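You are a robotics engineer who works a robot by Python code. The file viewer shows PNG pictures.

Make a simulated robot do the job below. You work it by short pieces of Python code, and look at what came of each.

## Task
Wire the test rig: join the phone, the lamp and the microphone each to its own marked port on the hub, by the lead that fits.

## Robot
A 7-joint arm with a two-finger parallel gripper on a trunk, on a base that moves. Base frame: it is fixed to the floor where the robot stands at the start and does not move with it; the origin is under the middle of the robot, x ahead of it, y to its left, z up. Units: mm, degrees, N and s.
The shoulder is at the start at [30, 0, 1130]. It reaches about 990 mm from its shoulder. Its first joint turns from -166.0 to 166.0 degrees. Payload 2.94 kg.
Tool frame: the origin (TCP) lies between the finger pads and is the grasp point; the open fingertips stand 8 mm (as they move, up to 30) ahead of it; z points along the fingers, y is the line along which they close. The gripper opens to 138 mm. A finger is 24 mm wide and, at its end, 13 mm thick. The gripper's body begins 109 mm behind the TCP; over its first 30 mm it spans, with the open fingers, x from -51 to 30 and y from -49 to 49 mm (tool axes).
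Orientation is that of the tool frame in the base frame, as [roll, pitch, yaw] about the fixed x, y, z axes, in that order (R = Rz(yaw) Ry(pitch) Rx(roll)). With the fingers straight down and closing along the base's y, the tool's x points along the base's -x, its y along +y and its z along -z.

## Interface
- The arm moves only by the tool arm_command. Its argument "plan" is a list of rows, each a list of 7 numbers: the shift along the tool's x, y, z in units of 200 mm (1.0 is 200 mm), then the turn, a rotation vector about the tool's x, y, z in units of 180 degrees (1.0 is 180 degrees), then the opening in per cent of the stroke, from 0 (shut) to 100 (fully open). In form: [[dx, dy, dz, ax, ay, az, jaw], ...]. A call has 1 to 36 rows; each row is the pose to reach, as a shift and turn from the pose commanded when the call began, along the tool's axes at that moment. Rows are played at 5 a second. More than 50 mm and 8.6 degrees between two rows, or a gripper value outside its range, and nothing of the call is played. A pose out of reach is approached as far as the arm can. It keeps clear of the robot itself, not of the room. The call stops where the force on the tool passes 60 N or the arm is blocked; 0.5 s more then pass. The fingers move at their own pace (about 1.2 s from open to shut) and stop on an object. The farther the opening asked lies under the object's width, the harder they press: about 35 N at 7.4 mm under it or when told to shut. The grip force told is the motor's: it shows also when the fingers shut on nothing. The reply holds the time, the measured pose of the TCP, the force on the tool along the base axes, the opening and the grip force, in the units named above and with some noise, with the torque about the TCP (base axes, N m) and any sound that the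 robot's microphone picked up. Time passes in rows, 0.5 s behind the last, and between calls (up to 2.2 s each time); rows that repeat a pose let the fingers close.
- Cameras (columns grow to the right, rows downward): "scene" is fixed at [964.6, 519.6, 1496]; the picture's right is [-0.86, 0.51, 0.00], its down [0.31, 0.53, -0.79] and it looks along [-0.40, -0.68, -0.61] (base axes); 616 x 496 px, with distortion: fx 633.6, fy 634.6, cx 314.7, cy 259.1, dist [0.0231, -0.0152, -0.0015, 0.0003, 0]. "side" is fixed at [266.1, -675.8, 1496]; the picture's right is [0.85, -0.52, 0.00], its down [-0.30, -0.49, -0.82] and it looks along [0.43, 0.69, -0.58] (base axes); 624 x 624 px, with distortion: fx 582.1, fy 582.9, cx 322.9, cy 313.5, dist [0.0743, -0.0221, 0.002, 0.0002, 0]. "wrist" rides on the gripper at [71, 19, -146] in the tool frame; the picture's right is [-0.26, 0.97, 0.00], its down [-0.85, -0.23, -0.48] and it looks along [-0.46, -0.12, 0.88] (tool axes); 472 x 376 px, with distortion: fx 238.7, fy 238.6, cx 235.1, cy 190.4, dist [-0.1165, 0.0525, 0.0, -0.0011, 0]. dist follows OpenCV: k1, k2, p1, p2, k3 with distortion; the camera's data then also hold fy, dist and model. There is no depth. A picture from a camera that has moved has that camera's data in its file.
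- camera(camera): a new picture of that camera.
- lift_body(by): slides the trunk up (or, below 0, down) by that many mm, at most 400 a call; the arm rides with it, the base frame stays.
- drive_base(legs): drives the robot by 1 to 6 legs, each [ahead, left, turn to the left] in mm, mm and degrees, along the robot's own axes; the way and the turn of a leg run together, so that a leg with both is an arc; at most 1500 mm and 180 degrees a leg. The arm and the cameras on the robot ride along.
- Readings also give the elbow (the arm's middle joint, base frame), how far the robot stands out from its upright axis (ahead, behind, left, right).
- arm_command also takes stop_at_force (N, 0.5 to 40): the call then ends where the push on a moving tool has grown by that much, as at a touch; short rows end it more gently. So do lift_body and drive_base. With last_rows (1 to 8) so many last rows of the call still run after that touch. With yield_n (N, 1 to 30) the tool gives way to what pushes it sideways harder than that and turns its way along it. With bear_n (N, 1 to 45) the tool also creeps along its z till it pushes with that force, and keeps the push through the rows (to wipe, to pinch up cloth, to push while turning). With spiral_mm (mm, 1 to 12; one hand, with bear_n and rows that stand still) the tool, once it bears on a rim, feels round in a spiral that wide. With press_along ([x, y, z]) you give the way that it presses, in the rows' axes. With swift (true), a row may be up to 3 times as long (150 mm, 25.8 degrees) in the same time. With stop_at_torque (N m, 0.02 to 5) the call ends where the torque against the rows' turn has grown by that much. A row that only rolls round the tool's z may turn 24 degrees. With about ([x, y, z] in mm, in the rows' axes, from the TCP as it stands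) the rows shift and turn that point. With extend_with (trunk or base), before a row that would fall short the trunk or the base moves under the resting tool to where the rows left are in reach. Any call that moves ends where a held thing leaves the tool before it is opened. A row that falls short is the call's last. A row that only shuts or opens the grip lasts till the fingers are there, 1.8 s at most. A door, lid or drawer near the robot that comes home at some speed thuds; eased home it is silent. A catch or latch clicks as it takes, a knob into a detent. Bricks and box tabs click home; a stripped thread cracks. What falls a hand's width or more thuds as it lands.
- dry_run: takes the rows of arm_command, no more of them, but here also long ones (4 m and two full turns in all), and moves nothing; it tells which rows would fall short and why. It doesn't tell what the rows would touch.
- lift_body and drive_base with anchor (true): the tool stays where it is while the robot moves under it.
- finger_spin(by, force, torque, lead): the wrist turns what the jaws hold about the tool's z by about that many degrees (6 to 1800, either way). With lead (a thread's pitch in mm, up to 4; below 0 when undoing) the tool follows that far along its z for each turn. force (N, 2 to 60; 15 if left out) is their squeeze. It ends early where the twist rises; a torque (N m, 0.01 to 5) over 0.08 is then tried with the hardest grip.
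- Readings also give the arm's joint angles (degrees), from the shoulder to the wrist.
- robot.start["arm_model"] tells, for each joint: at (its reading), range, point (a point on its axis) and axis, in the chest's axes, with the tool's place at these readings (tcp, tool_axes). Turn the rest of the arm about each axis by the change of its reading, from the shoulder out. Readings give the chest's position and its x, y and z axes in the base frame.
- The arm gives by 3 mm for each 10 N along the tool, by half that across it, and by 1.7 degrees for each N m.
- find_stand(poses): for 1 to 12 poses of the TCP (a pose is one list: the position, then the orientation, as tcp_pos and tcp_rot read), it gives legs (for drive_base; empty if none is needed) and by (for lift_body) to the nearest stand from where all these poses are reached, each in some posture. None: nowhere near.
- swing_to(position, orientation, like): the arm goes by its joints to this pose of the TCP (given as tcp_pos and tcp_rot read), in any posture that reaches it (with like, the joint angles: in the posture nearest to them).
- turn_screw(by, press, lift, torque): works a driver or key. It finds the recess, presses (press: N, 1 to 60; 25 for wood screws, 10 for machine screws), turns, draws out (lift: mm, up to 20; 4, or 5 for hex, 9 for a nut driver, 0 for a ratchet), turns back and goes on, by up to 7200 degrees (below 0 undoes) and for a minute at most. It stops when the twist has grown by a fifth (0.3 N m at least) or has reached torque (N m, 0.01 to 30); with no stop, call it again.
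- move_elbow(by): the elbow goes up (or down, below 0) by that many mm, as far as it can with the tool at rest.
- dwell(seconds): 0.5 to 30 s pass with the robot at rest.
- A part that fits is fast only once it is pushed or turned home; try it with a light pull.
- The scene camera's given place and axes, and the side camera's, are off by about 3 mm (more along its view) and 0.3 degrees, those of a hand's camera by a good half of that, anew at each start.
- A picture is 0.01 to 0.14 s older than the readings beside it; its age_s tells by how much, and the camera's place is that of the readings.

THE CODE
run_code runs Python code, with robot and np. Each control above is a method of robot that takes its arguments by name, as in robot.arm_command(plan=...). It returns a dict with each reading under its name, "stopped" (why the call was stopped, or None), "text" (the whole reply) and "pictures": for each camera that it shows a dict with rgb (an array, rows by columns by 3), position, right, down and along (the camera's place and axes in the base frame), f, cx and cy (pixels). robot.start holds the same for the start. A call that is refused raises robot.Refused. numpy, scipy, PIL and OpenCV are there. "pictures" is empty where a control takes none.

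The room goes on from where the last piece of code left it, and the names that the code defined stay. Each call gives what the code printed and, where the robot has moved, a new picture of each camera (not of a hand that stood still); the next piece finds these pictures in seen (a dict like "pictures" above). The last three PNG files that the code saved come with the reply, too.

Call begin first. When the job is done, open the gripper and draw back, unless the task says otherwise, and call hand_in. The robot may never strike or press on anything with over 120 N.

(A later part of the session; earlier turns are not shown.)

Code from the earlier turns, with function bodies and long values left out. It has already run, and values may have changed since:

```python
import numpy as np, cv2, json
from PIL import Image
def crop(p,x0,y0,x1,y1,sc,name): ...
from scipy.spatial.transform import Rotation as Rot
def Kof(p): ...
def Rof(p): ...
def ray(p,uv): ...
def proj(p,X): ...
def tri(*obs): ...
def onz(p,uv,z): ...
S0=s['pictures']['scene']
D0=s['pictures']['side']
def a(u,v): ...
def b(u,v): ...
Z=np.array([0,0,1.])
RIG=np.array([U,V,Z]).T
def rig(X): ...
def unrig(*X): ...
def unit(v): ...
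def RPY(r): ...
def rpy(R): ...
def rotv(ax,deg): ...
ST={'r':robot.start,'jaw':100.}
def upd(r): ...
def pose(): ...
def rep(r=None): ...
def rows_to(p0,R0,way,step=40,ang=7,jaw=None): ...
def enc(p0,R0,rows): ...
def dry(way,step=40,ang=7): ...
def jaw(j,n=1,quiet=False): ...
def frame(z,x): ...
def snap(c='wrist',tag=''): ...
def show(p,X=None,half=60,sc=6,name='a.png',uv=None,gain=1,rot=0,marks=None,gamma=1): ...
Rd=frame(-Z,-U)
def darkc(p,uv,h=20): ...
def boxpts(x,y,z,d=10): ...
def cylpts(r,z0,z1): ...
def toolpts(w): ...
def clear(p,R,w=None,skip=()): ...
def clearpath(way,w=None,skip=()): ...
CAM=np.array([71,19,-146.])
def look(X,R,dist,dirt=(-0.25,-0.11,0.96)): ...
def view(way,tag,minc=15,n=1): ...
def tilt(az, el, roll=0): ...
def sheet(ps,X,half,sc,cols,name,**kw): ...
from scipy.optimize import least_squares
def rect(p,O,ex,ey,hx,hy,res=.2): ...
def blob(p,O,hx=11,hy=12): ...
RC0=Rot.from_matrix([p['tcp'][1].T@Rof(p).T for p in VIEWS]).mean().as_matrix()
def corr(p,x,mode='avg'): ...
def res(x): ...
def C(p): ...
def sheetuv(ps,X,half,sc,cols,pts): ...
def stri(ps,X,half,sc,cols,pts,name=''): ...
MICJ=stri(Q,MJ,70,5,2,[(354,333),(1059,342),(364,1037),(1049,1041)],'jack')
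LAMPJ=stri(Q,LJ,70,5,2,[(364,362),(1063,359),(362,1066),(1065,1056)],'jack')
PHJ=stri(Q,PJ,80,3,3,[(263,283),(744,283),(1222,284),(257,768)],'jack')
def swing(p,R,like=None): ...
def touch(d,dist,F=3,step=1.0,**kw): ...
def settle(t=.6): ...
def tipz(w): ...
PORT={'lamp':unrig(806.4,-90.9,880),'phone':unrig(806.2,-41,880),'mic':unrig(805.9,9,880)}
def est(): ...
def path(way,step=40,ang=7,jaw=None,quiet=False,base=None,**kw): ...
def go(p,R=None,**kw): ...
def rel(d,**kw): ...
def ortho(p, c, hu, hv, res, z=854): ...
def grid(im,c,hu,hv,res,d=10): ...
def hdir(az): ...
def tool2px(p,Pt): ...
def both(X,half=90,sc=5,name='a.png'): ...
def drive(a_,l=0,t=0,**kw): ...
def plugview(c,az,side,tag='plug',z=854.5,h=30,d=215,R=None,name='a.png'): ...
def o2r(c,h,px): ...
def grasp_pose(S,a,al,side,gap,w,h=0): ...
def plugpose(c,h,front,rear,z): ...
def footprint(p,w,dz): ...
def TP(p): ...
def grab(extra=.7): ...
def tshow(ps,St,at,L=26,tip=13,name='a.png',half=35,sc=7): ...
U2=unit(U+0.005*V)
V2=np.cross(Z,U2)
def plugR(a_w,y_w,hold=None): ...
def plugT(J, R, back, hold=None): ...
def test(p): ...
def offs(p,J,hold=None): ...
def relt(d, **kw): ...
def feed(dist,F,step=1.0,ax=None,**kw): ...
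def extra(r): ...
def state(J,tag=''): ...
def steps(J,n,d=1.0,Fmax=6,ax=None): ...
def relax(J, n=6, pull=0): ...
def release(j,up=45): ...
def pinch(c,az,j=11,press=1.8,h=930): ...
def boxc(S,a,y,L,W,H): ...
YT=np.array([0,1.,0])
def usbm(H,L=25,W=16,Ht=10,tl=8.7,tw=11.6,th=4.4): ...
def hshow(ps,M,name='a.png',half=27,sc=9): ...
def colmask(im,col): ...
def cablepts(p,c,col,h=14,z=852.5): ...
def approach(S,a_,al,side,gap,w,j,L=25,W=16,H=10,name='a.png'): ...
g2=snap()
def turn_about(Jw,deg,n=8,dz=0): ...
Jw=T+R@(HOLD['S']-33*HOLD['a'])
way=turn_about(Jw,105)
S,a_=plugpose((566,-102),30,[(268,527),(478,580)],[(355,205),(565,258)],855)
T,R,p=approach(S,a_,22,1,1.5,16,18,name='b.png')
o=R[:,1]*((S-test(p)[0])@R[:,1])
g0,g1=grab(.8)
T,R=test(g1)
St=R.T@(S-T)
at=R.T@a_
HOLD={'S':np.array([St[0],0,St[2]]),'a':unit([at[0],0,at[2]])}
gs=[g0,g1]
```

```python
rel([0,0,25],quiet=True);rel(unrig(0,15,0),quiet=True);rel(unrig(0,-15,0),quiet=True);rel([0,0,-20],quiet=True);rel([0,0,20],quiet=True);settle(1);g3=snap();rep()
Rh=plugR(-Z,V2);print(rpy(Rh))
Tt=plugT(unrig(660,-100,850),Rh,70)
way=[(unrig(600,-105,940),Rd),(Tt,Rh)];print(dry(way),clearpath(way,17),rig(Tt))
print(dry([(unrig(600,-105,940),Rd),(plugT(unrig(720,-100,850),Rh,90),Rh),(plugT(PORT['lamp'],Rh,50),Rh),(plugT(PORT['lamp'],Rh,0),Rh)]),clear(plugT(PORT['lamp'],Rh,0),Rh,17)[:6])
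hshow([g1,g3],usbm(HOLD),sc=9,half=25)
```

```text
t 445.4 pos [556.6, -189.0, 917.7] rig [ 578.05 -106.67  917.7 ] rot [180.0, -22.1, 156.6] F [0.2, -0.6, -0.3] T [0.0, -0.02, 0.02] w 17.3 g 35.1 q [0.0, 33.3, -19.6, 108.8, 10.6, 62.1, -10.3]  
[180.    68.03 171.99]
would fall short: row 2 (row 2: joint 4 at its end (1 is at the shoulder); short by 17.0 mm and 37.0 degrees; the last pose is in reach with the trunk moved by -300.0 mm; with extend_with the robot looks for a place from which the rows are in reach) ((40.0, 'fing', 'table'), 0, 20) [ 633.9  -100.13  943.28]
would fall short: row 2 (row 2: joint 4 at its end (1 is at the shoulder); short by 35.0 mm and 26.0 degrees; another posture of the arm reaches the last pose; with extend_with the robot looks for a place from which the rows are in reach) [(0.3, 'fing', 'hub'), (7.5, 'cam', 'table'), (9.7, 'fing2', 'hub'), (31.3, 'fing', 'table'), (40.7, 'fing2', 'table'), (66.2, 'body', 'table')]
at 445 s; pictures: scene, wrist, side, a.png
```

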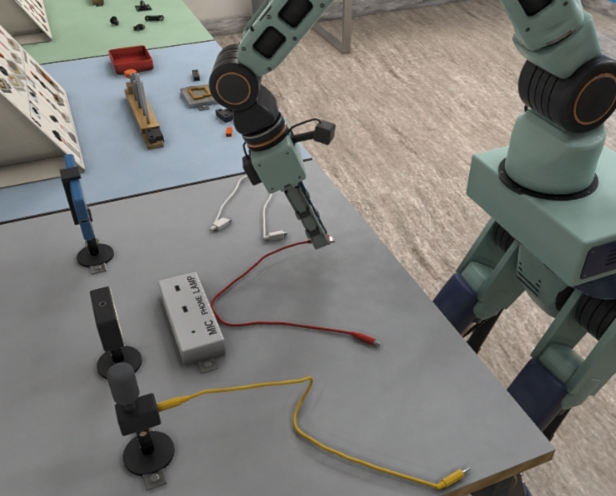

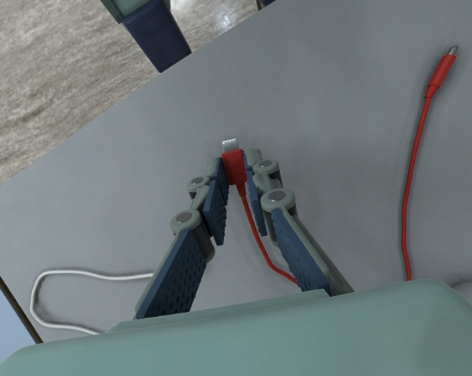

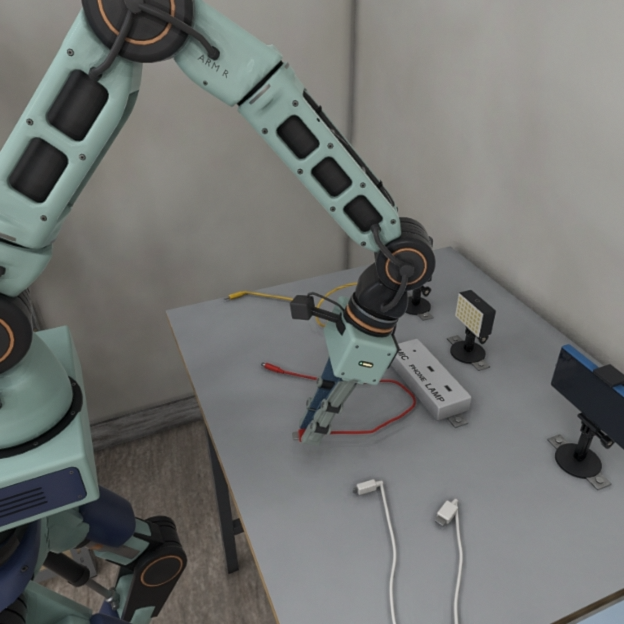

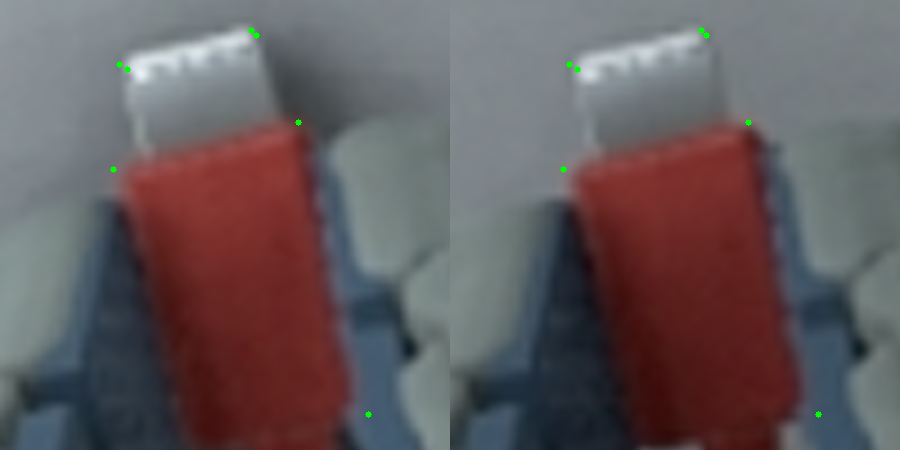

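```python
def fitcam(p,pts):
    def mk(x):
        q=dict(p);Rc=Rof(p).T;q['position']=np.array(p['position'])+Rc@x[:3];q['right'],q['down'],q['along']=(Rc@Rot.from_rotvec(np.radians(x[3:])).as_matrix()).T;return q
    so=least_squares(lambda x:np.concatenate([(proj(mk(x),[X for X,_ in pts])-np.array([u for _,u in pts])).ravel()/.4,x[:3]/4,x[3:]/.3]),np.zeros(6))
    print(so.x,np.abs(so.fun[:-6]).max()*.4);q=mk(so.x);return {k:q[k] for k in('position','right','down','along')}
FX={}
FX['scene']=fitcam(S0,[(PORT['mic'],a(460,575)[1]),(PORT['phone'],a(435,507)[1]),(PORT['lamp'],a(412,444)[1]),(LAMPJ,a(187,491)[1]),(PHJ,a(132,243)[1]),(unrig(897.4,196.5,855.5),a(344,1013)[1]),(unrig(910,-223.2,855.2),a(175,383)[1])])
FX['side']=fitcam(D0,[(PORT['mic'],b(674,392)[1]),(PORT['phone'],b(722,446)[1]),(PORT['lamp'],b(774,504)[1]),(LAMPJ,b(862,242)[1]),(MICJ,b(655,169)[1]),(unrig(898.1,121,855.4),b(707,286)[1]),(unrig(910,-223.2,855.2),b(1106,660)[1])])
def F(p,c=None):
    q=dict(p);q.update(FX[c or p['cam']]);return q
sc_=F(snap('scene'));sd_=F(snap('side'));T,R=pose()
ca=RC0
cube=np.array([CAM+ca@np.array([sx*15,sy*15,-d]) for sx in(1,-1) for sy in(1,-1) for d in(0,36)])
M=T+np.vstack([cube,[[30,49,-109],[30,-49,-109],[12,8,29],[12,-8,29]]])@R.T
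Xc=T+R@np.array([50,10,-140])
Image.fromarray(np.hstack([show(p,Xc,45,8,name=None,marks=M,gamma=.6) for p in (sc_,sd_)])).save('a.png')
Th=plugT(PORT['lamp'],Rh,0);print((Th+cube@Rh.T)[:,2].min())
```

```text
[ 1.24  2.14  2.6  -0.07 -0.74  0.23] 0.6720421604171634
[ 0.96  1.36 -3.68  0.16  0.1  -0.22] 0.48511965609833396
870.4576689729447
at 445 s; pictures: a.png
```

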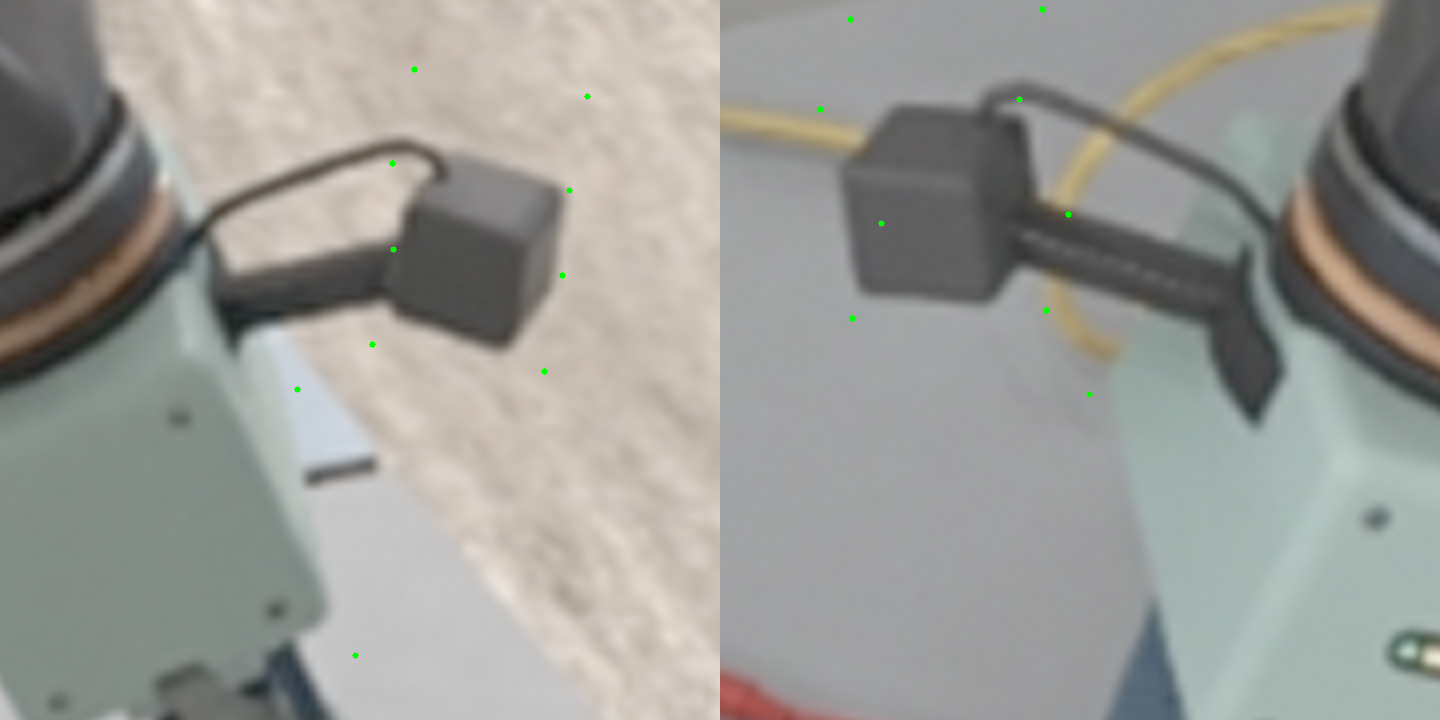

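```python
CUBE=np.array([CAM+RC0@np.array([sx*14,sy*14,-d]) for sx in(1,0,-1) for sy in(1,0,-1) for d in(0,15,30)])
_tp=toolpts
def toolpts(w):
    P=_tp(w);P['cam']=CUBE;return P
go(unrig(600,-105,980),Rd,step=15)
drive(-120,-40,anchor=True);rep()
R45=tilt(0,45)
way=[(unrig(630,-90,1100),tilt(0,20)),(unrig(660,-80,1250),R45),(unrig(680,-100,1360),R45)]
print(dry(way+[(unrig(720,-360,1360),R45),(unrig(730,-300,1200),Rh),(unrig(760,-150,1000),Rh),(plugT(PORT['lamp'],Rh,40),Rh),(plugT(PORT['lamp'],Rh,0),Rh)]))
path(way[:2],step=15,ang=4);settle();g4=snap();hshow([g1,g4],usbm(HOLD),sc=9,half=25)
```

```text
t 446.8 pos [578.4, -190.1, 979.4] rig [ 599.78 -104.61  979.4 ] rot [179.9, -0.1, 171.9] F [-0.3, -0.2, 0.0] T [-0.01, 0.06, 0.01] w 17.3 g 35.0 q [-2.2, 13.7, -18.5, 121.7, 6.2, 45.5, -20.2]  
drive -120 -40 took 3.1 None [ 75.03 -48.78   0.  ] -7.8
t 450.5 pos [580.3, -187.7, 980.1] rig [ 601.32 -101.96  980.1 ] rot [-180.0, 0.2, 171.7] F [-0.1, 0.1, 0.2] T [-0.01, -0.03, -0.02] w 17.3 g 34.7 q [-5.1, 28.2, -15.0, 99.4, 8.7, 53.3, -13.2]  
every row is in reach
t 454.9 pos [641.5, -171.9, 1250.1] rig [ 659.6   -77.49 1250.1 ] rot [179.7, 44.9, 171.6] F [0.5, -0.6, -0.1] T [-0.01, -0.02, -0.02] w 17.3 g 34.6 q [-9.2, -3.3, -13.6, 107.0, 4.5, 31.5, -7.0]
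at 456 s; pictures: scene, wrist, side, a.png
```

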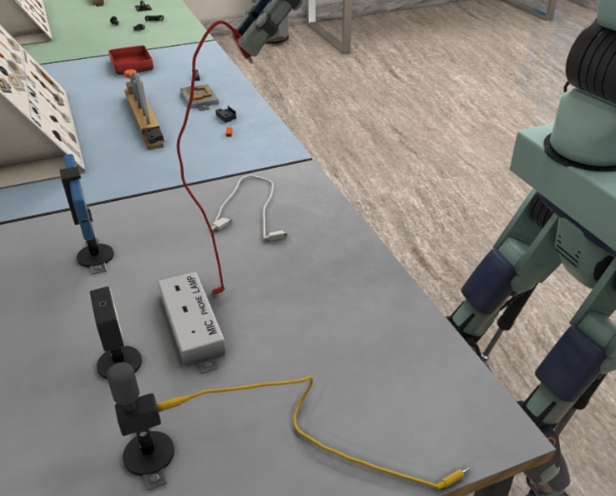

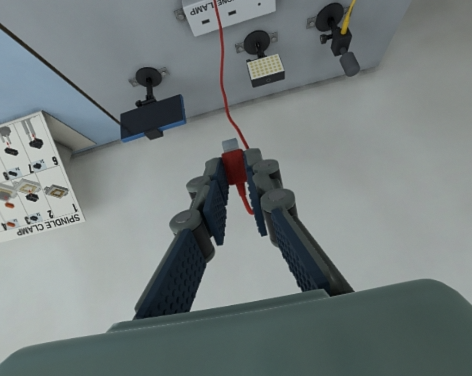

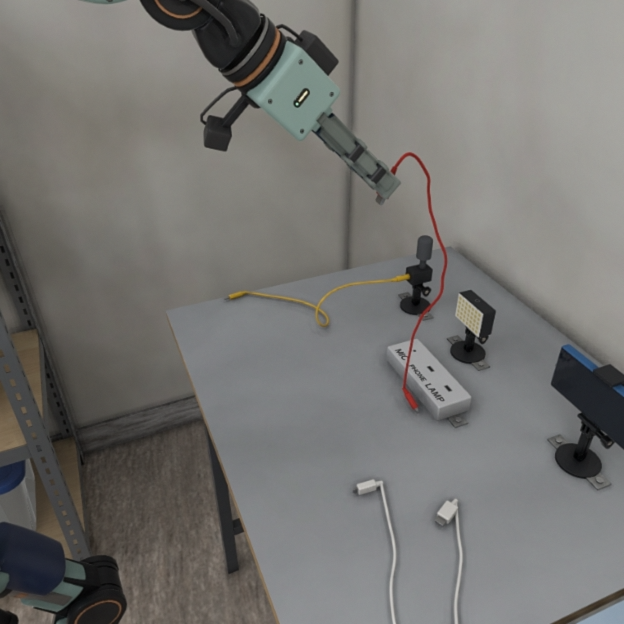

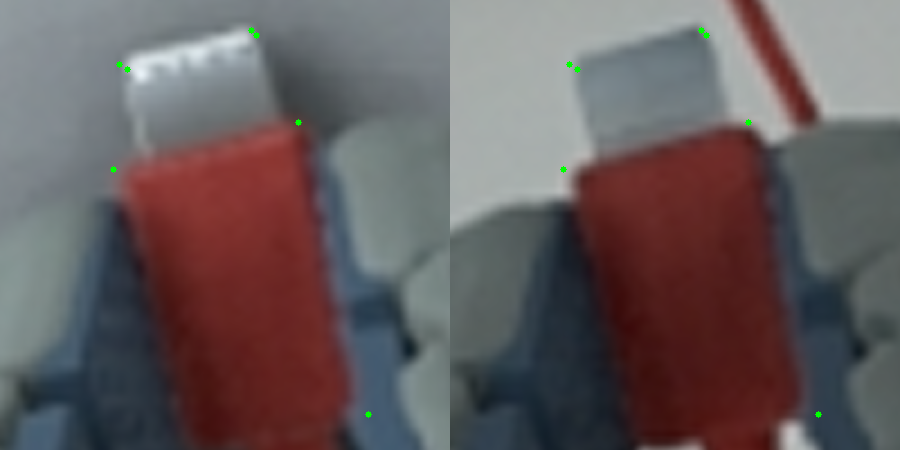

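```python
path([(unrig(660,-100,1315),R45),(unrig(685,-350,1315),R45)],step=10,ang=4);settle(2)
sd_=F(snap('side'));sc_=F(snap('scene'));T,R=pose()
n_=np.cross(HOLD['a'],YT)
Mt=np.vstack([boxc(HOLD['S'],HOLD['a'],YT,25,16.3,10),boxc(HOLD['S']+9*HOLD['a'],HOLD['a'],YT,0,11.6,4.4),HOLD['S']-35*HOLD['a'],[[sx*12,-22,29] for sx in (1,-1)]])
show(sd_,T+R@(HOLD['S']-12*HOLD['a']),40,12,'a.png',marks=T+Mt@R.T,gamma=.8)
```

```text
t 462.9 pos [627.5, -445.6, 1315.6] rig [ 685.25 -350.35 1315.6 ] rot [-179.8, 45.2, 171.7] F [0.6, 0.2, -0.2] T [-0.04, 0.02, 0.0] w 17.3 g 34.8 q [18.9, 18.9, -27.4, 71.2, 43.1, 61.0, -53.0]  
a.png origin 557 189 scale 12
at 466 s; pictures: scene, wrist, side, a.png
```

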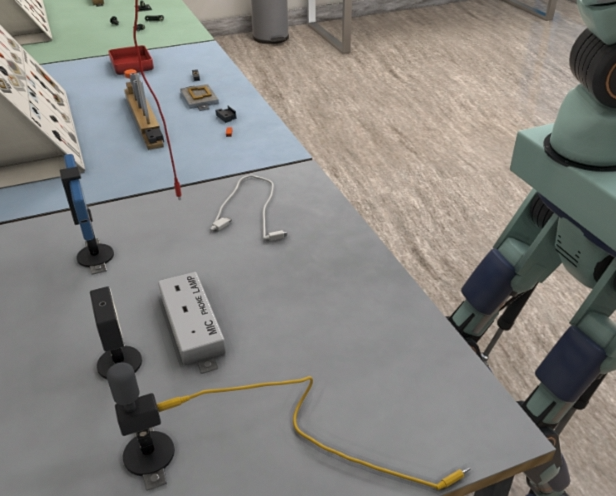

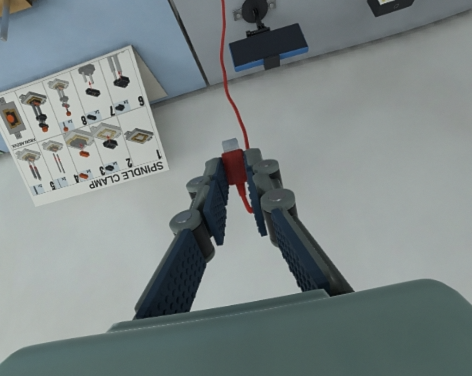

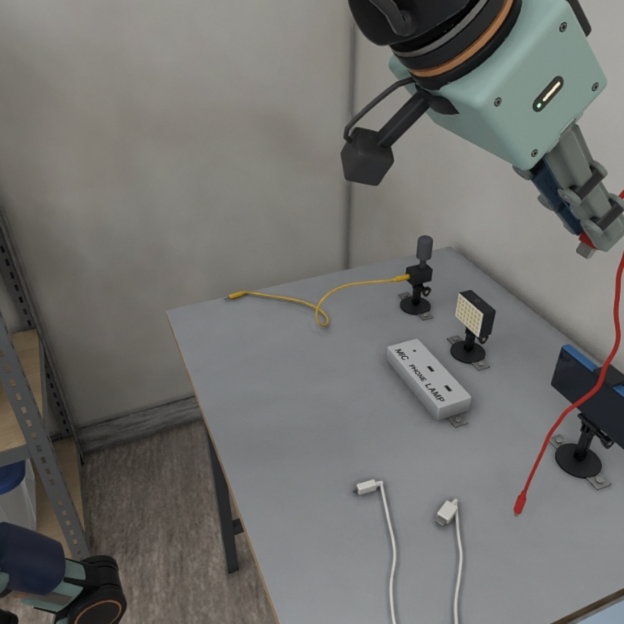

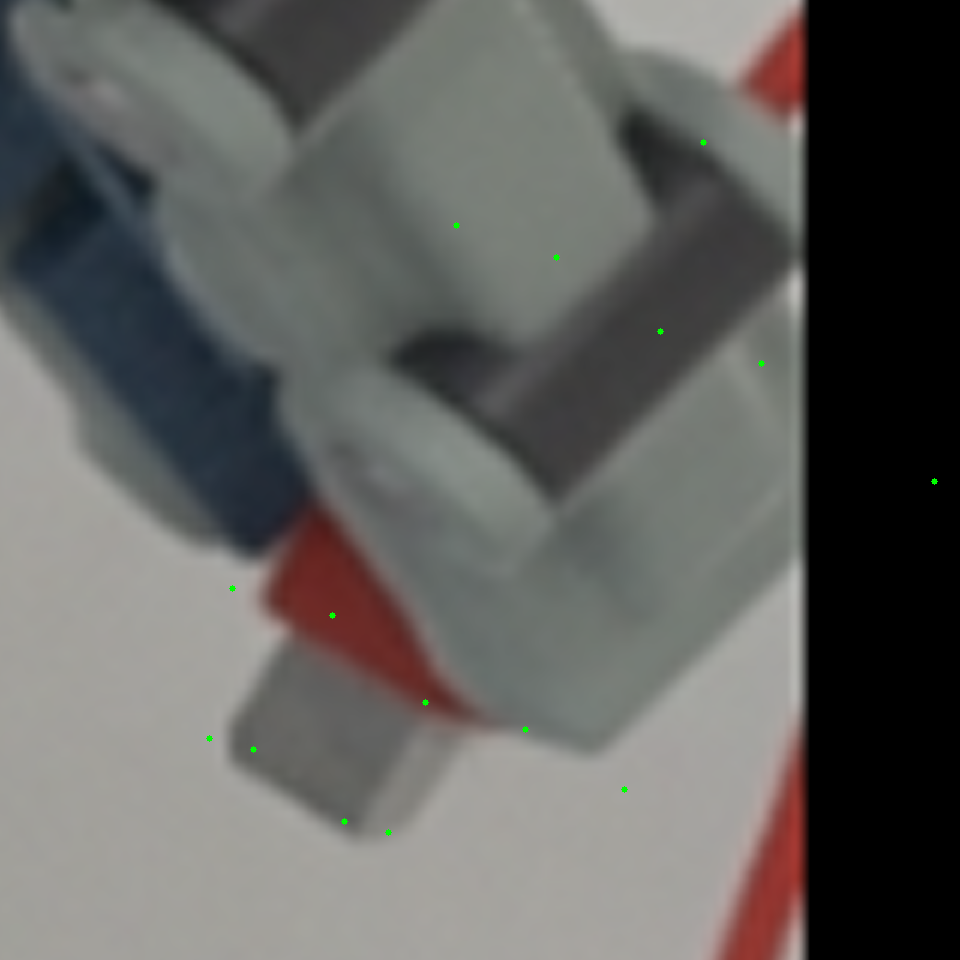

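```python
print(rig(tri((sc_,(179,198)),(sd_,(517,516)))[0]))
T0=plugT(PORT['lamp'],Rh,60)
way=[(unrig(715,-355,1300),R45),(unrig(715,-335,1270),R45),(unrig(715,-290,1235),tilt(0,50)),(unrig(720,-200,1150),tilt(0,60)),(unrig(740,-120,1050),Rh),(T0,Rh)]
print(dry(way),clearpath(way,17))
path(way,step=10,ang=3);settle(1)
both(unrig(790,-200,900),130,3,'a.png')
```

```text
[ 750.96 -321.32  888.92]
every row is in reach ((60.3, 'fing', 'hub'), 34, 35)
t 478.2 pos [759.7, -203.0, 962.0] rig [781.05 -91.21 962.  ] rot [-179.8, 68.1, 172.3] F [0.2, 0.1, -0.5] T [0.04, 0.0, -0.01] w 17.3 g 34.9 q [-33.7, 56.0, -49.1, 117.1, 164.2, 54.6, -133.8]
at 479 s; pictures: scene, wrist, side, a.png
```

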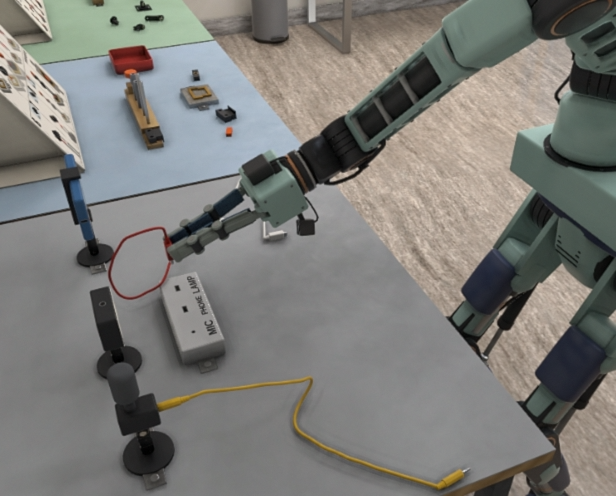

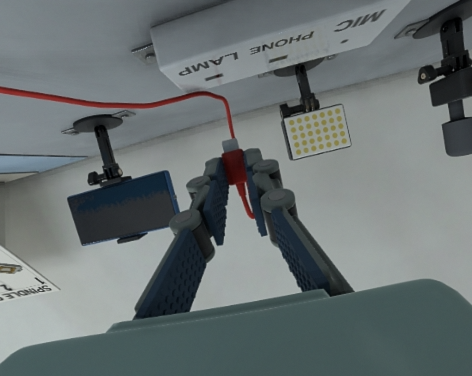

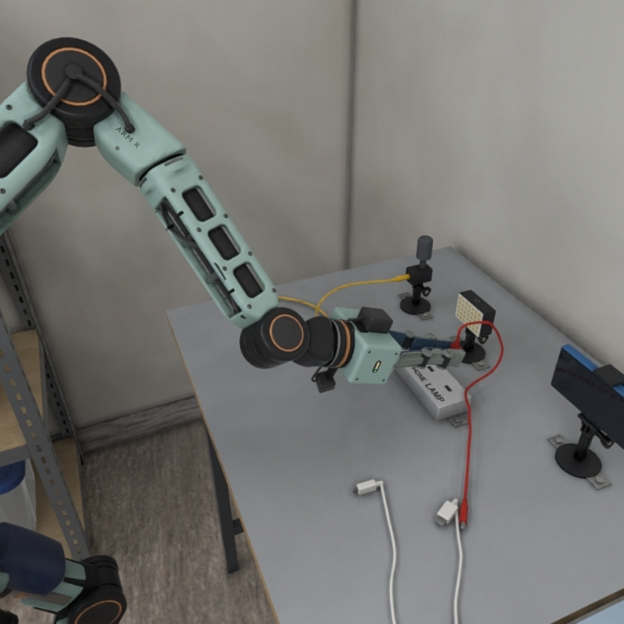

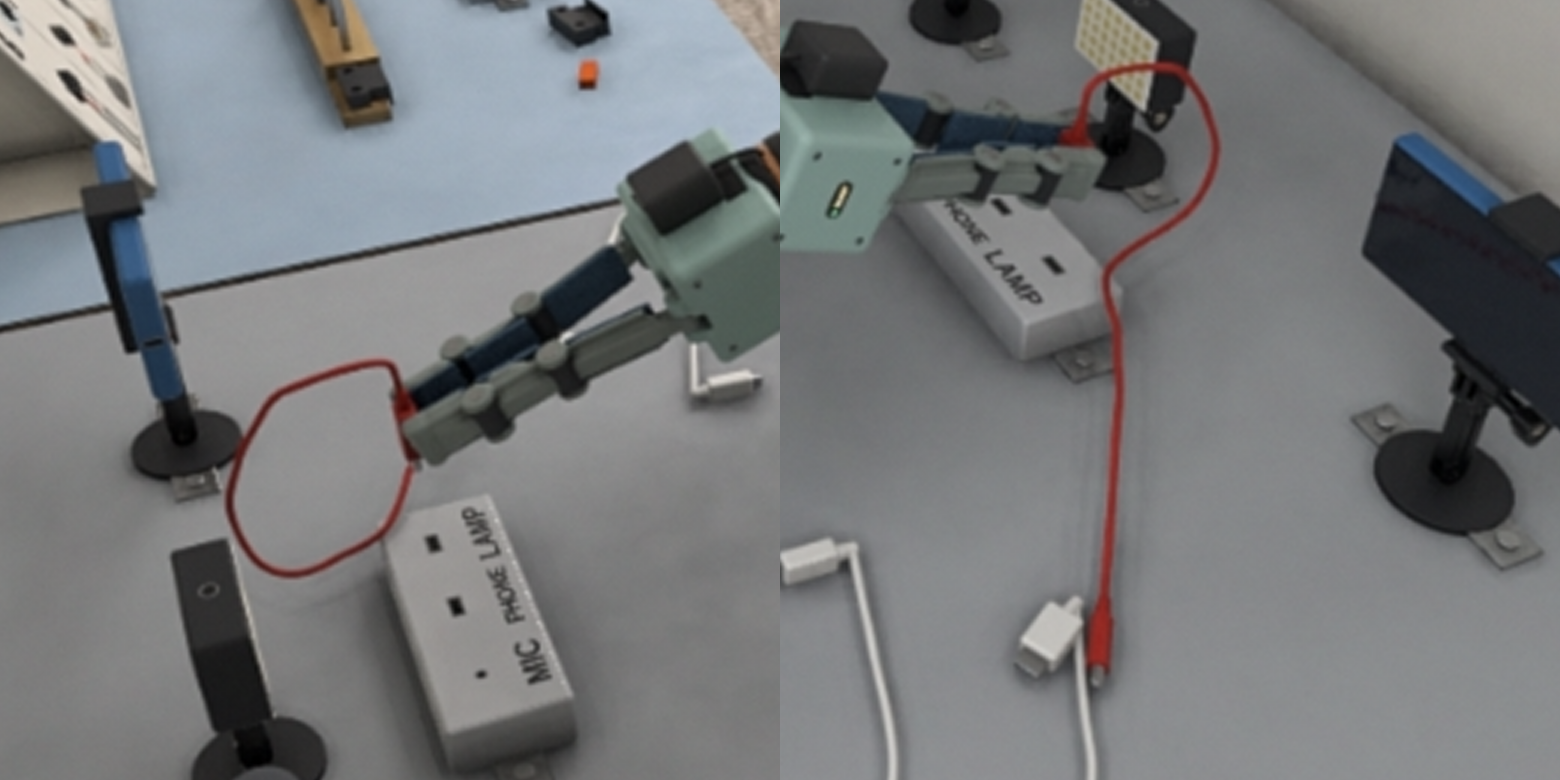

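```python
r=upd(robot.move_elbow(by=-35));rep();print(r['elbow']);extra(r)
J=PORT['lamp']
print(dry([(plugT(J,Rh,-3),Rh)]))
ims=[]
for back in (50,25,14):
    go(plugT(J,Rh,back),Rh,step=8,quiet=True,stop_at_force=4);p=state(J,str(back))
    pm=np.array([J+su*2.5*U2+sv*6.25*V2 for su in(1,-1) for sv in(1,-1)])
    ims.append(show(C(p),J+6*Z,25,10,name=None,marks=pm,gamma=.9))
Image.fromarray(np.hstack(ims)).save('a.png');rep()
```

```text
t 480.1 pos [759.8, -203.2, 962.0] rig [781.17 -91.39 962.  ] rot [-179.8, 68.1, 172.3] F [-0.5, -0.1, -0.1] T [0.0, -0.02, 0.01] w 17.3 g 35.0 q [-39.5, 62.7, -57.3, 117.0, 163.6, 56.9, -123.9]  
[396.8, 81.8, 1278.7]
would fall short: row 1 (row 1: joint 5 at its end (1 is at the shoulder); short by 53.0 mm and 0.0 degrees; another posture of the arm reaches the last pose; with extend_with the robot looks for a place from which the rows are in reach)
50 socket-shoulder [ -0.13   0.53 -50.75] axis [-0. -0. -1.] F [ 0.03 -0.15  0.05] T [0.02 0.01 0.02] w 17.3
   >> out of reach, approached as far as the arm can: row 1 (row 1: joint 5 at its end (1 is at the shoulder); short by 8.0 mm and 0.0 degrees)
25 socket-shoulder [ -0.13   0.53 -50.8 ] axis [-0. -0. -1.] F [0.02 0.16 0.02] T [-0.03 -0.    0.  ] w 17.3
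   >> out of reach, approached as far as the arm can: row 1 (row 1: joint 5 at its end (1 is at the shoulder); short by 5.0 mm and 0.0 degrees)
14 socket-shoulder [  0.57   0.28 -48.1 ] axis [-0.  0. -1.] F [-0.22 -0.07 -0.36] T [-0.02  0.01 -0.04] w 17.3
t 484.3 pos [758.0, -203.2, 951.2] rig [779.39 -91.65 951.2 ] rot [-179.9, 67.9, 172.2] F [0.8, 0.3, -1.4] T [-0.02, 0.01, -0.04] w 17.3 g 35.3 q [-41.1, 66.9, -59.6, 116.7, 164.5, 58.3, -120.1]
at 484 s; pictures: scene, wrist, side, a.png
```

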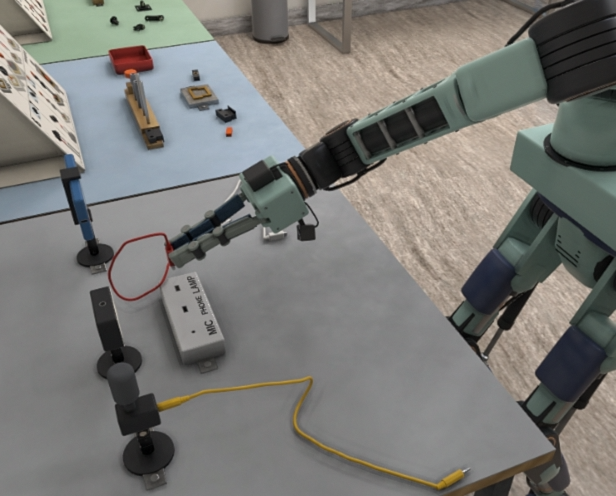

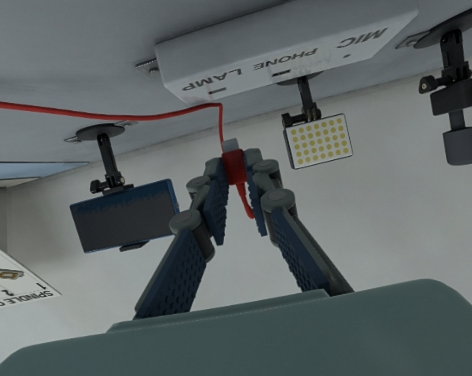

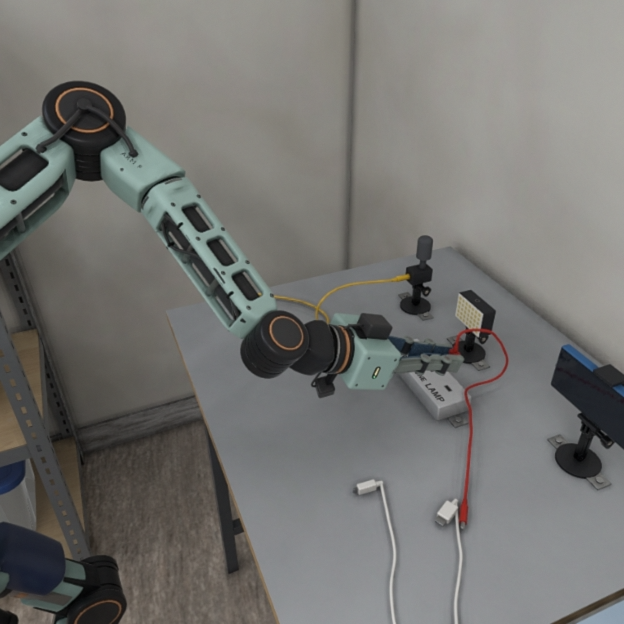

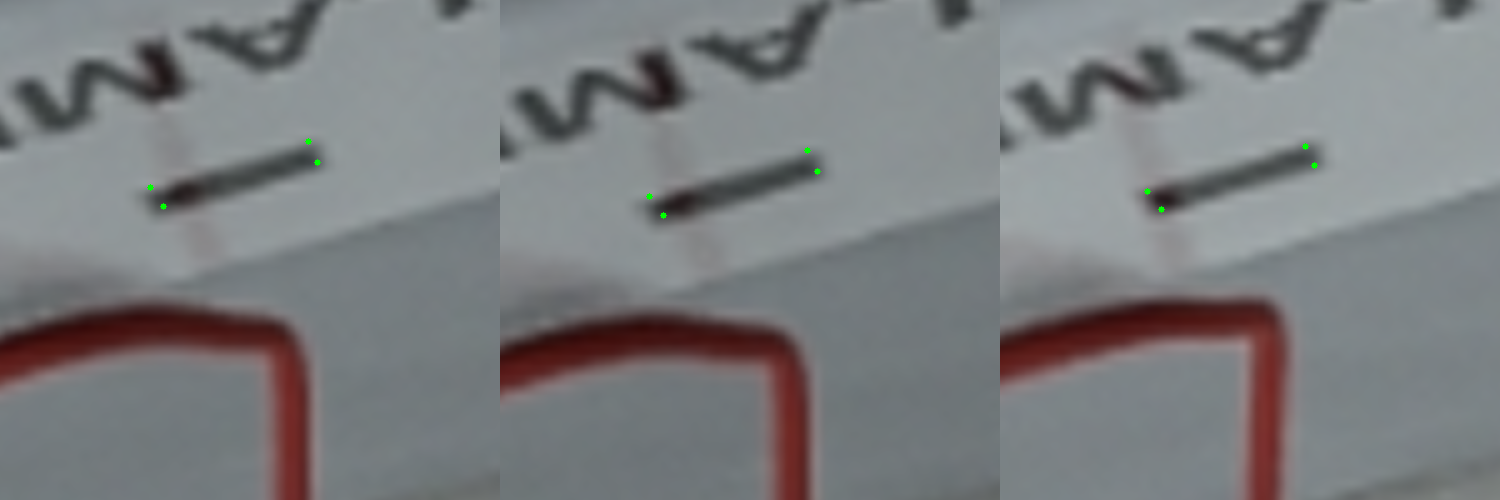

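```python
AM=robot.start['arm_model'];QL=np.array(AM['range'])
def fk(q,chest=None):
    r=ST['r'];c,Rc=chest or (np.array(r['chest position']),np.array(r['chest axes']).T)
    M=np.eye(4);pts=[]
    for i in range(7):
        pt=np.array(AM['point'][i]);pts.append((M@[*pt,1])[:3]);Ri=rotv(AM['axis'][i],q[i]-AM['at'][i]);A=np.eye(4);A[:3,:3]=Ri;A[:3,3]=pt-Ri@pt;M=M@A
    return c+Rc@(M@[*AM['tcp'],1])[:3],Rc@M[:3,:3]@np.array(AM['tool_axes']).T,np.array(pts)@Rc.T+c
def chest_at(u,v,z=1130): return (unrig(u,v,z),RIG)
def ik(T,R,q0,chest=None,w=.02):
    q0=np.array(q0,float)
    def f(q):
        p,Rq,_=fk(q,chest);return np.concatenate([p-T,Rot.from_matrix(Rq.T@R).as_rotvec(degrees=True)*3,w*(q-q0)])
    so=least_squares(f,np.clip(q0,QL[:,0]+1,QL[:,1]-1),bounds=(QL[:,0],QL[:,1]));return so.x.round(0),round(float(np.abs(so.fun[:6]).max()),1)
q=ST['r']['joint angles'];print(fk(q)[0],pose()[0])
for u,v in [(75,-49),(75,20),(75,70),(40,70),(75,110)]:
    print(u,v,ik(plugT(J,Rh,0),Rh,[0,45,-20,110,140,50,-140],chest_at(u,v)),ik(plugT(J,Rh,0),Rh,[0,35,0,110,0,-50,0],chest_at(u,v)))
print('shelf',rig(onz(D0,(88,575),0)),rig(onz(D0,(78,452),0)),'leg',rig(onz(D0,(232,572),0)))
```

```text
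[ 759.01 -203.09  952.14] [ 758.  -203.2  951.2]
75 -49 (array([ -27.,   60.,  -41.,  114.,  164.,   57., -138.]), 7.1) (array([  5.,  50.,  -1., 114.,  -7., -53.,   3.]), 0.0)
75 20 (array([  -5.,   54.,  -24.,  112.,  161.,   57., -155.]), 0.0) (array([ 13.,  51.,  -3., 112., -18., -52.,   8.]), 0.0)
75 70 (array([   1.,   56.,  -24.,  109.,  155.,   58., -152.]), 0.0) (array([ 18.,  52.,  -4., 109., -26., -51.,  12.]), 0.0)
40 70 (array([   1.,   58.,  -23.,  102.,  154.,   53., -150.]), 0.0) (array([ 17.,  55.,  -3., 102., -26., -47.,  13.]), 0.0)
75 110 (array([   6.,   57.,  -24.,  105.,  150.,   58., -150.]), 0.0) (array([ 21.,  53.,  -5., 105., -32., -51.,  16.]), 0.0)
shelf [136.2  443.67   0.  ] [142.31 901.91  -0.  ] leg [489.84 294.42   0.  ]
at 484 s; pictures: none, as the robot has not moved
```

```python
ST['est']=None;rel([0,0,12],quiet=True)
r=drive(0,100,anchor=True);extra(r);rep()
r=upd(robot.move_elbow(by=25));rep();extra(r)
print(dry([(plugT(J,Rh,-3),Rh)]))
```

```text
drive 0 100 took 2.7 None [74.94 52.27  0.  ] -8.2
t 488.3 pos [759.1, -201.8, 964.1] rig [780.28 -90.11 964.1 ] rot [-179.9, 67.9, 172.2] F [0.2, -0.9, 0.1] T [0.02, -0.02, -0.01] w 17.3 g 34.6 q [-27.8, 67.8, -61.8, 112.6, 155.7, 66.4, -118.1]  
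t 489.1 pos [759.1, -201.4, 963.7] rig [780.22 -89.71 963.7 ] rot [-179.9, 67.9, 172.2] F [-0.7, 0.0, -0.2] T [-0.02, 0.03, 0.03] w 17.3 g 34.6 q [-24.6, 63.1, -56.4, 112.6, 154.6, 64.1, -123.9]  
every row is in reach
at 489 s; pictures: scene, wrist, side
```

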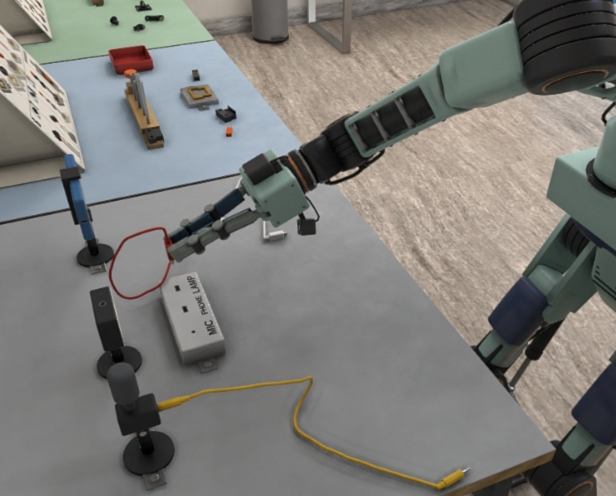

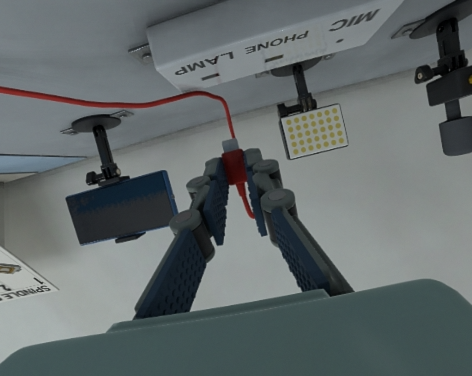

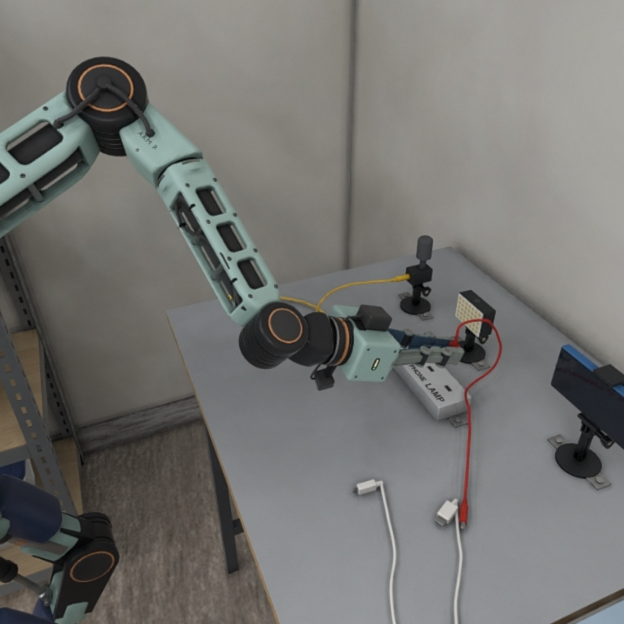

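```python
HOLD['S'][1]=.55
ims=[];os_=[]
for back in (35,22,13):
    go(plugT(J,Rh,back),Rh,step=8,quiet=True,stop_at_force=4);p=state(J,str(back));os_.append(offs(p,J)[0])
    pm=np.array([J+su*2.5*U2+sv*6.25*V2 for su in(1,-1) for sv in(1,-1)])
    ims.append(show(C(p),J+6*Z,25,10,name=None,marks=pm,gamma=.9))
Image.fromarray(np.hstack(ims)).save('a.png');rep()
```

```text
35 socket-shoulder [  0.32  -0.94 -36.45] axis [-0. -0. -1.] F [-0.41  0.19 -0.01] T [-0.01  0.01 -0.03] w 17.3
22 socket-shoulder [ -0.81  -0.12 -21.09] axis [-0.  0. -1.] F [-0.57 -0.05  0.02] T [-0.03 -0.   -0.02] w 17.3
13 socket-shoulder [ -0.06  -1.89 -12.41] axis [-0.  0. -1.] F [-0.05  0.07 -0.05] T [0.01 0.05 0.01] w 17.3
t 494.2 pos [759.7, -202.1, 916.1] rig [780.92 -90.32 916.1 ] rot [-179.9, 67.9, 172.2] F [0.5, 0.5, -0.3] T [0.02, 0.05, 0.01] w 17.3 g 35.1 q [-22.5, 69.0, -53.0, 110.5, 160.0, 66.3, -126.2]
at 494 s; pictures: scene, wrist, side, a.png
```

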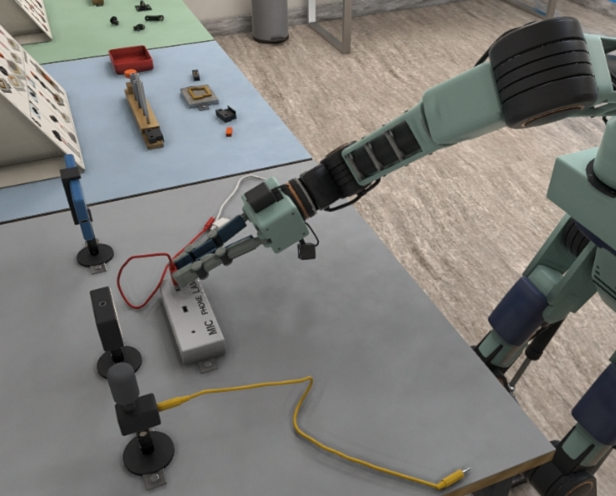

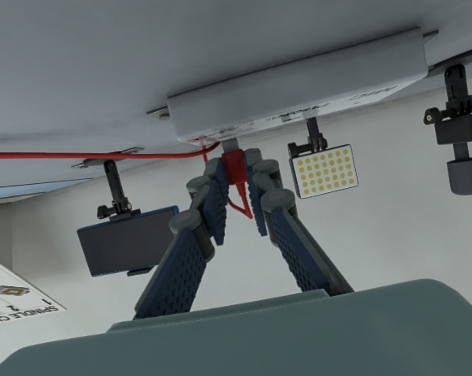

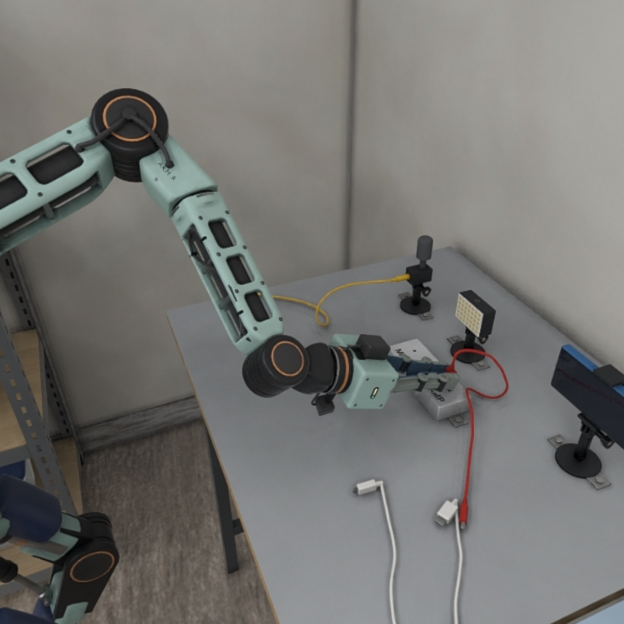

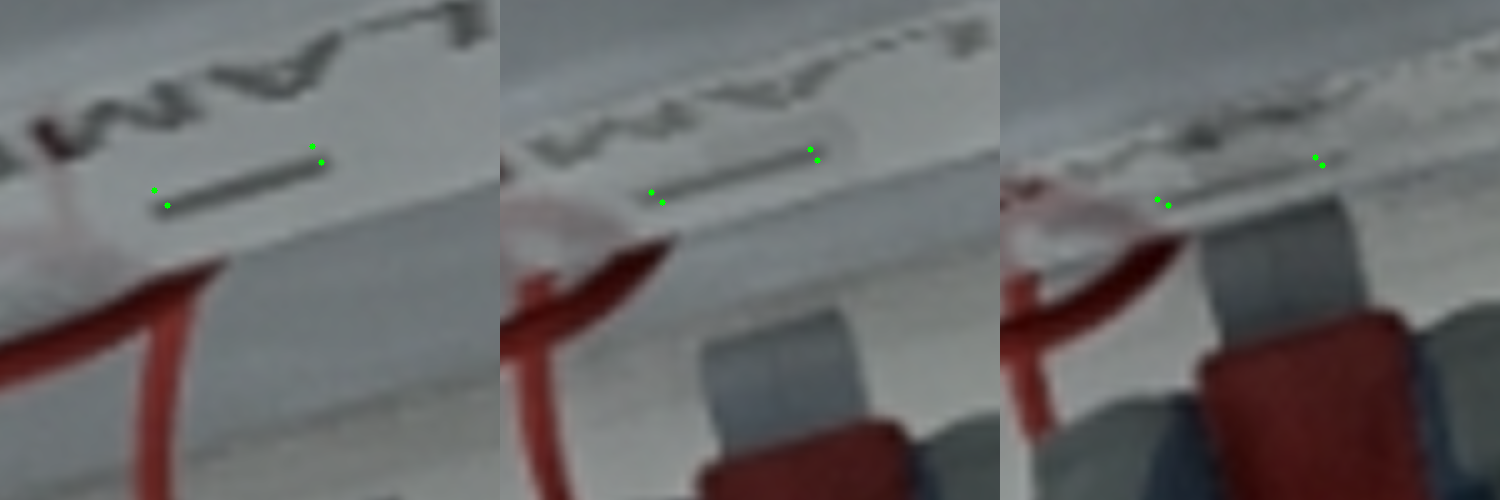

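```python
steps(J,8,Fmax=5)
```

```text
0 gap [  0.47  -1.46 -12.26] F [-0.09  0.03 -0.06] T [-0.01  0.02  0.  ] w 17.3 
1 gap [ -0.85  -0.74 -10.36] F [-0.25 -0.38  0.23] T [-0.02 -0.02 -0.05] w 17.3 
2 gap [ 0.43 -1.22 -8.26] F [-3.17 -0.23  1.14] T [-0.01  0.06  0.01] w 17.3 
3 gap [ 0.48 -0.91 -7.76] F [-2.68 -0.07  1.14] T [ 0.01  0.04 -0.01] w 17.3 
4 gap [ 0.04  0.1  -9.46] F [-3.44 -0.13  1.25] T [-0.    0.09 -0.01] w 17.3 
5 gap [ 0.41  0.76 -8.11] F [-3.26 -0.03  2.49] T [-0.    0.02 -0.04] w 17.3 
6 gap [ 0.48  0.92 -7.71] F [-3.1   0.72  3.68] T [ 0.01  0.01 -0.01] w 17.3 
7 gap [-0.29 -0.62 -8.44] F [-2.81  1.23  4.61] T [ 0.02 -0.06  0.01] w 17.3
at 500 s; pictures: scene, wrist, side
```

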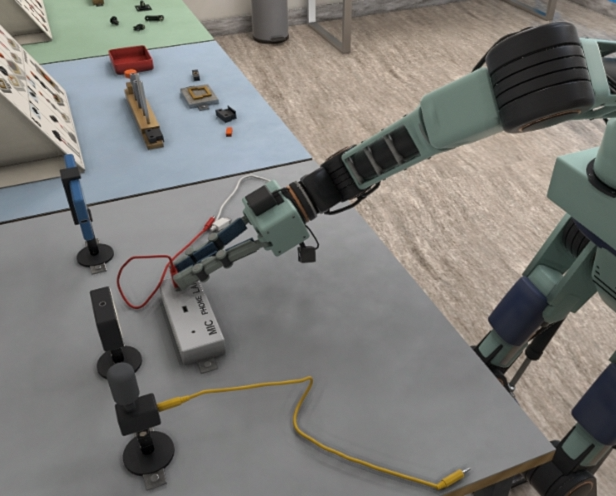

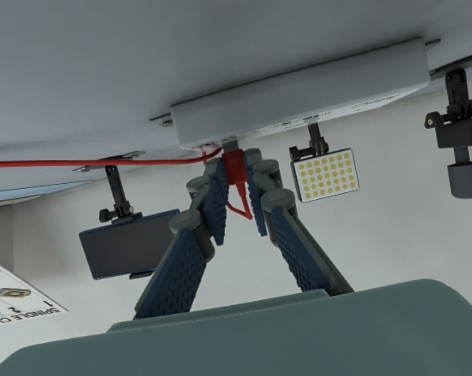

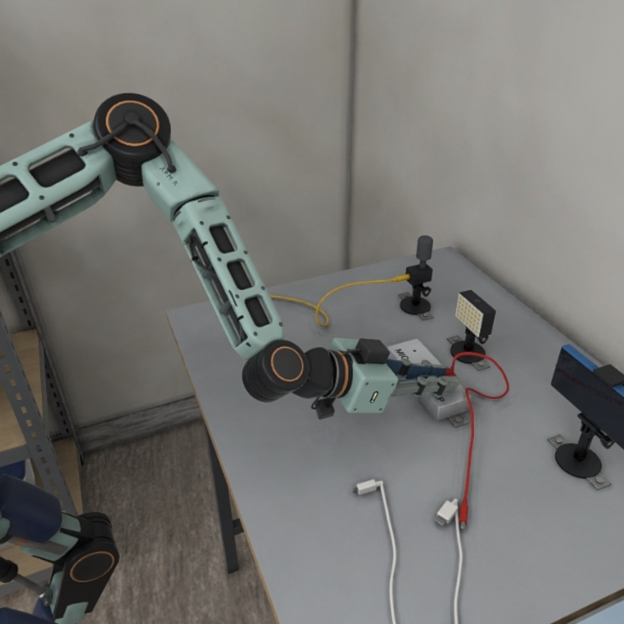

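```python
def comply(J,n,Fmax=8,d=.8,k=.22,stop_on_snap=True,lim=1.0):
    f=settle();heard=False
    for i in range(n):
        T,R=pose();ax=R@HOLD['a'];fa=-f@ax;fl=f+fa*ax
        dl=fl*k*(np.linalg.norm(fl)>.6);dl=dl*min(1,lim/max(np.linalg.norm(dl),1e-6))
        da=d if fa<Fmax else (0 if fa<Fmax+2 else -.4)
        r=upd(robot.arm_command(plan=[[*map(float,R.T@(dl+da*ax)/200),0,0,0,ST['jaw']]]*4));extra(r);ST['est']=None
        f=np.array(r['mean force']);T,R=pose()
        print(i,'mv',rig(dl+da*ax),'gap',rig(J-(T+R@HOLD['S'])),'F',rig(f),'T',rig(r['ft_torque']),'w',r['width'],r['stopped'] or '')
        if r['stopped']: break
        if 'heard' in r['text'] and stop_on_snap: break
comply(J,6,Fmax=5)
p=snap();hshow([g4,p],usbm(HOLD),sc=9,half=25)
```

```text
0 mv [-0.71  0.24 -0.81] gap [-0.22 -0.69 -8.18] F [-1.25  0.48  4.82] T [ 0.   -0.08  0.02] w 17.3 
1 mv [-0.26  0.11 -0.8 ] gap [-0.09  1.   -7.53] F [-1.22 -0.1   5.82] T [-0.02 -0.14 -0.02] w 17.3 
2 mv [-0.25 -0.02 -0.  ] gap [-0.08  0.9  -7.13] F [-0.84  0.4   4.99] T [-0.01 -0.1   0.03] w 17.3 
3 mv [-0.16  0.09 -0.8 ] gap [ 1.08  0.57 -7.33] F [-0.86 -0.12  5.85] T [-0.02 -0.1   0.  ] w 17.3 
4 mv [-0.17 -0.03 -0.  ] gap [ 1.1   0.58 -7.23] F [ 0.73 -1.29  4.39] T [-0.02 -0.14 -0.02] w 17.3 
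5 mv [ 0.18 -0.29 -0.8 ] gap [ 1.06  0.53 -7.07] F [-0.13 -0.92  5.93] T [-0.02 -0.11 -0.02] w 17.3
at 506 s; pictures: scene, wrist, side, a.png
```

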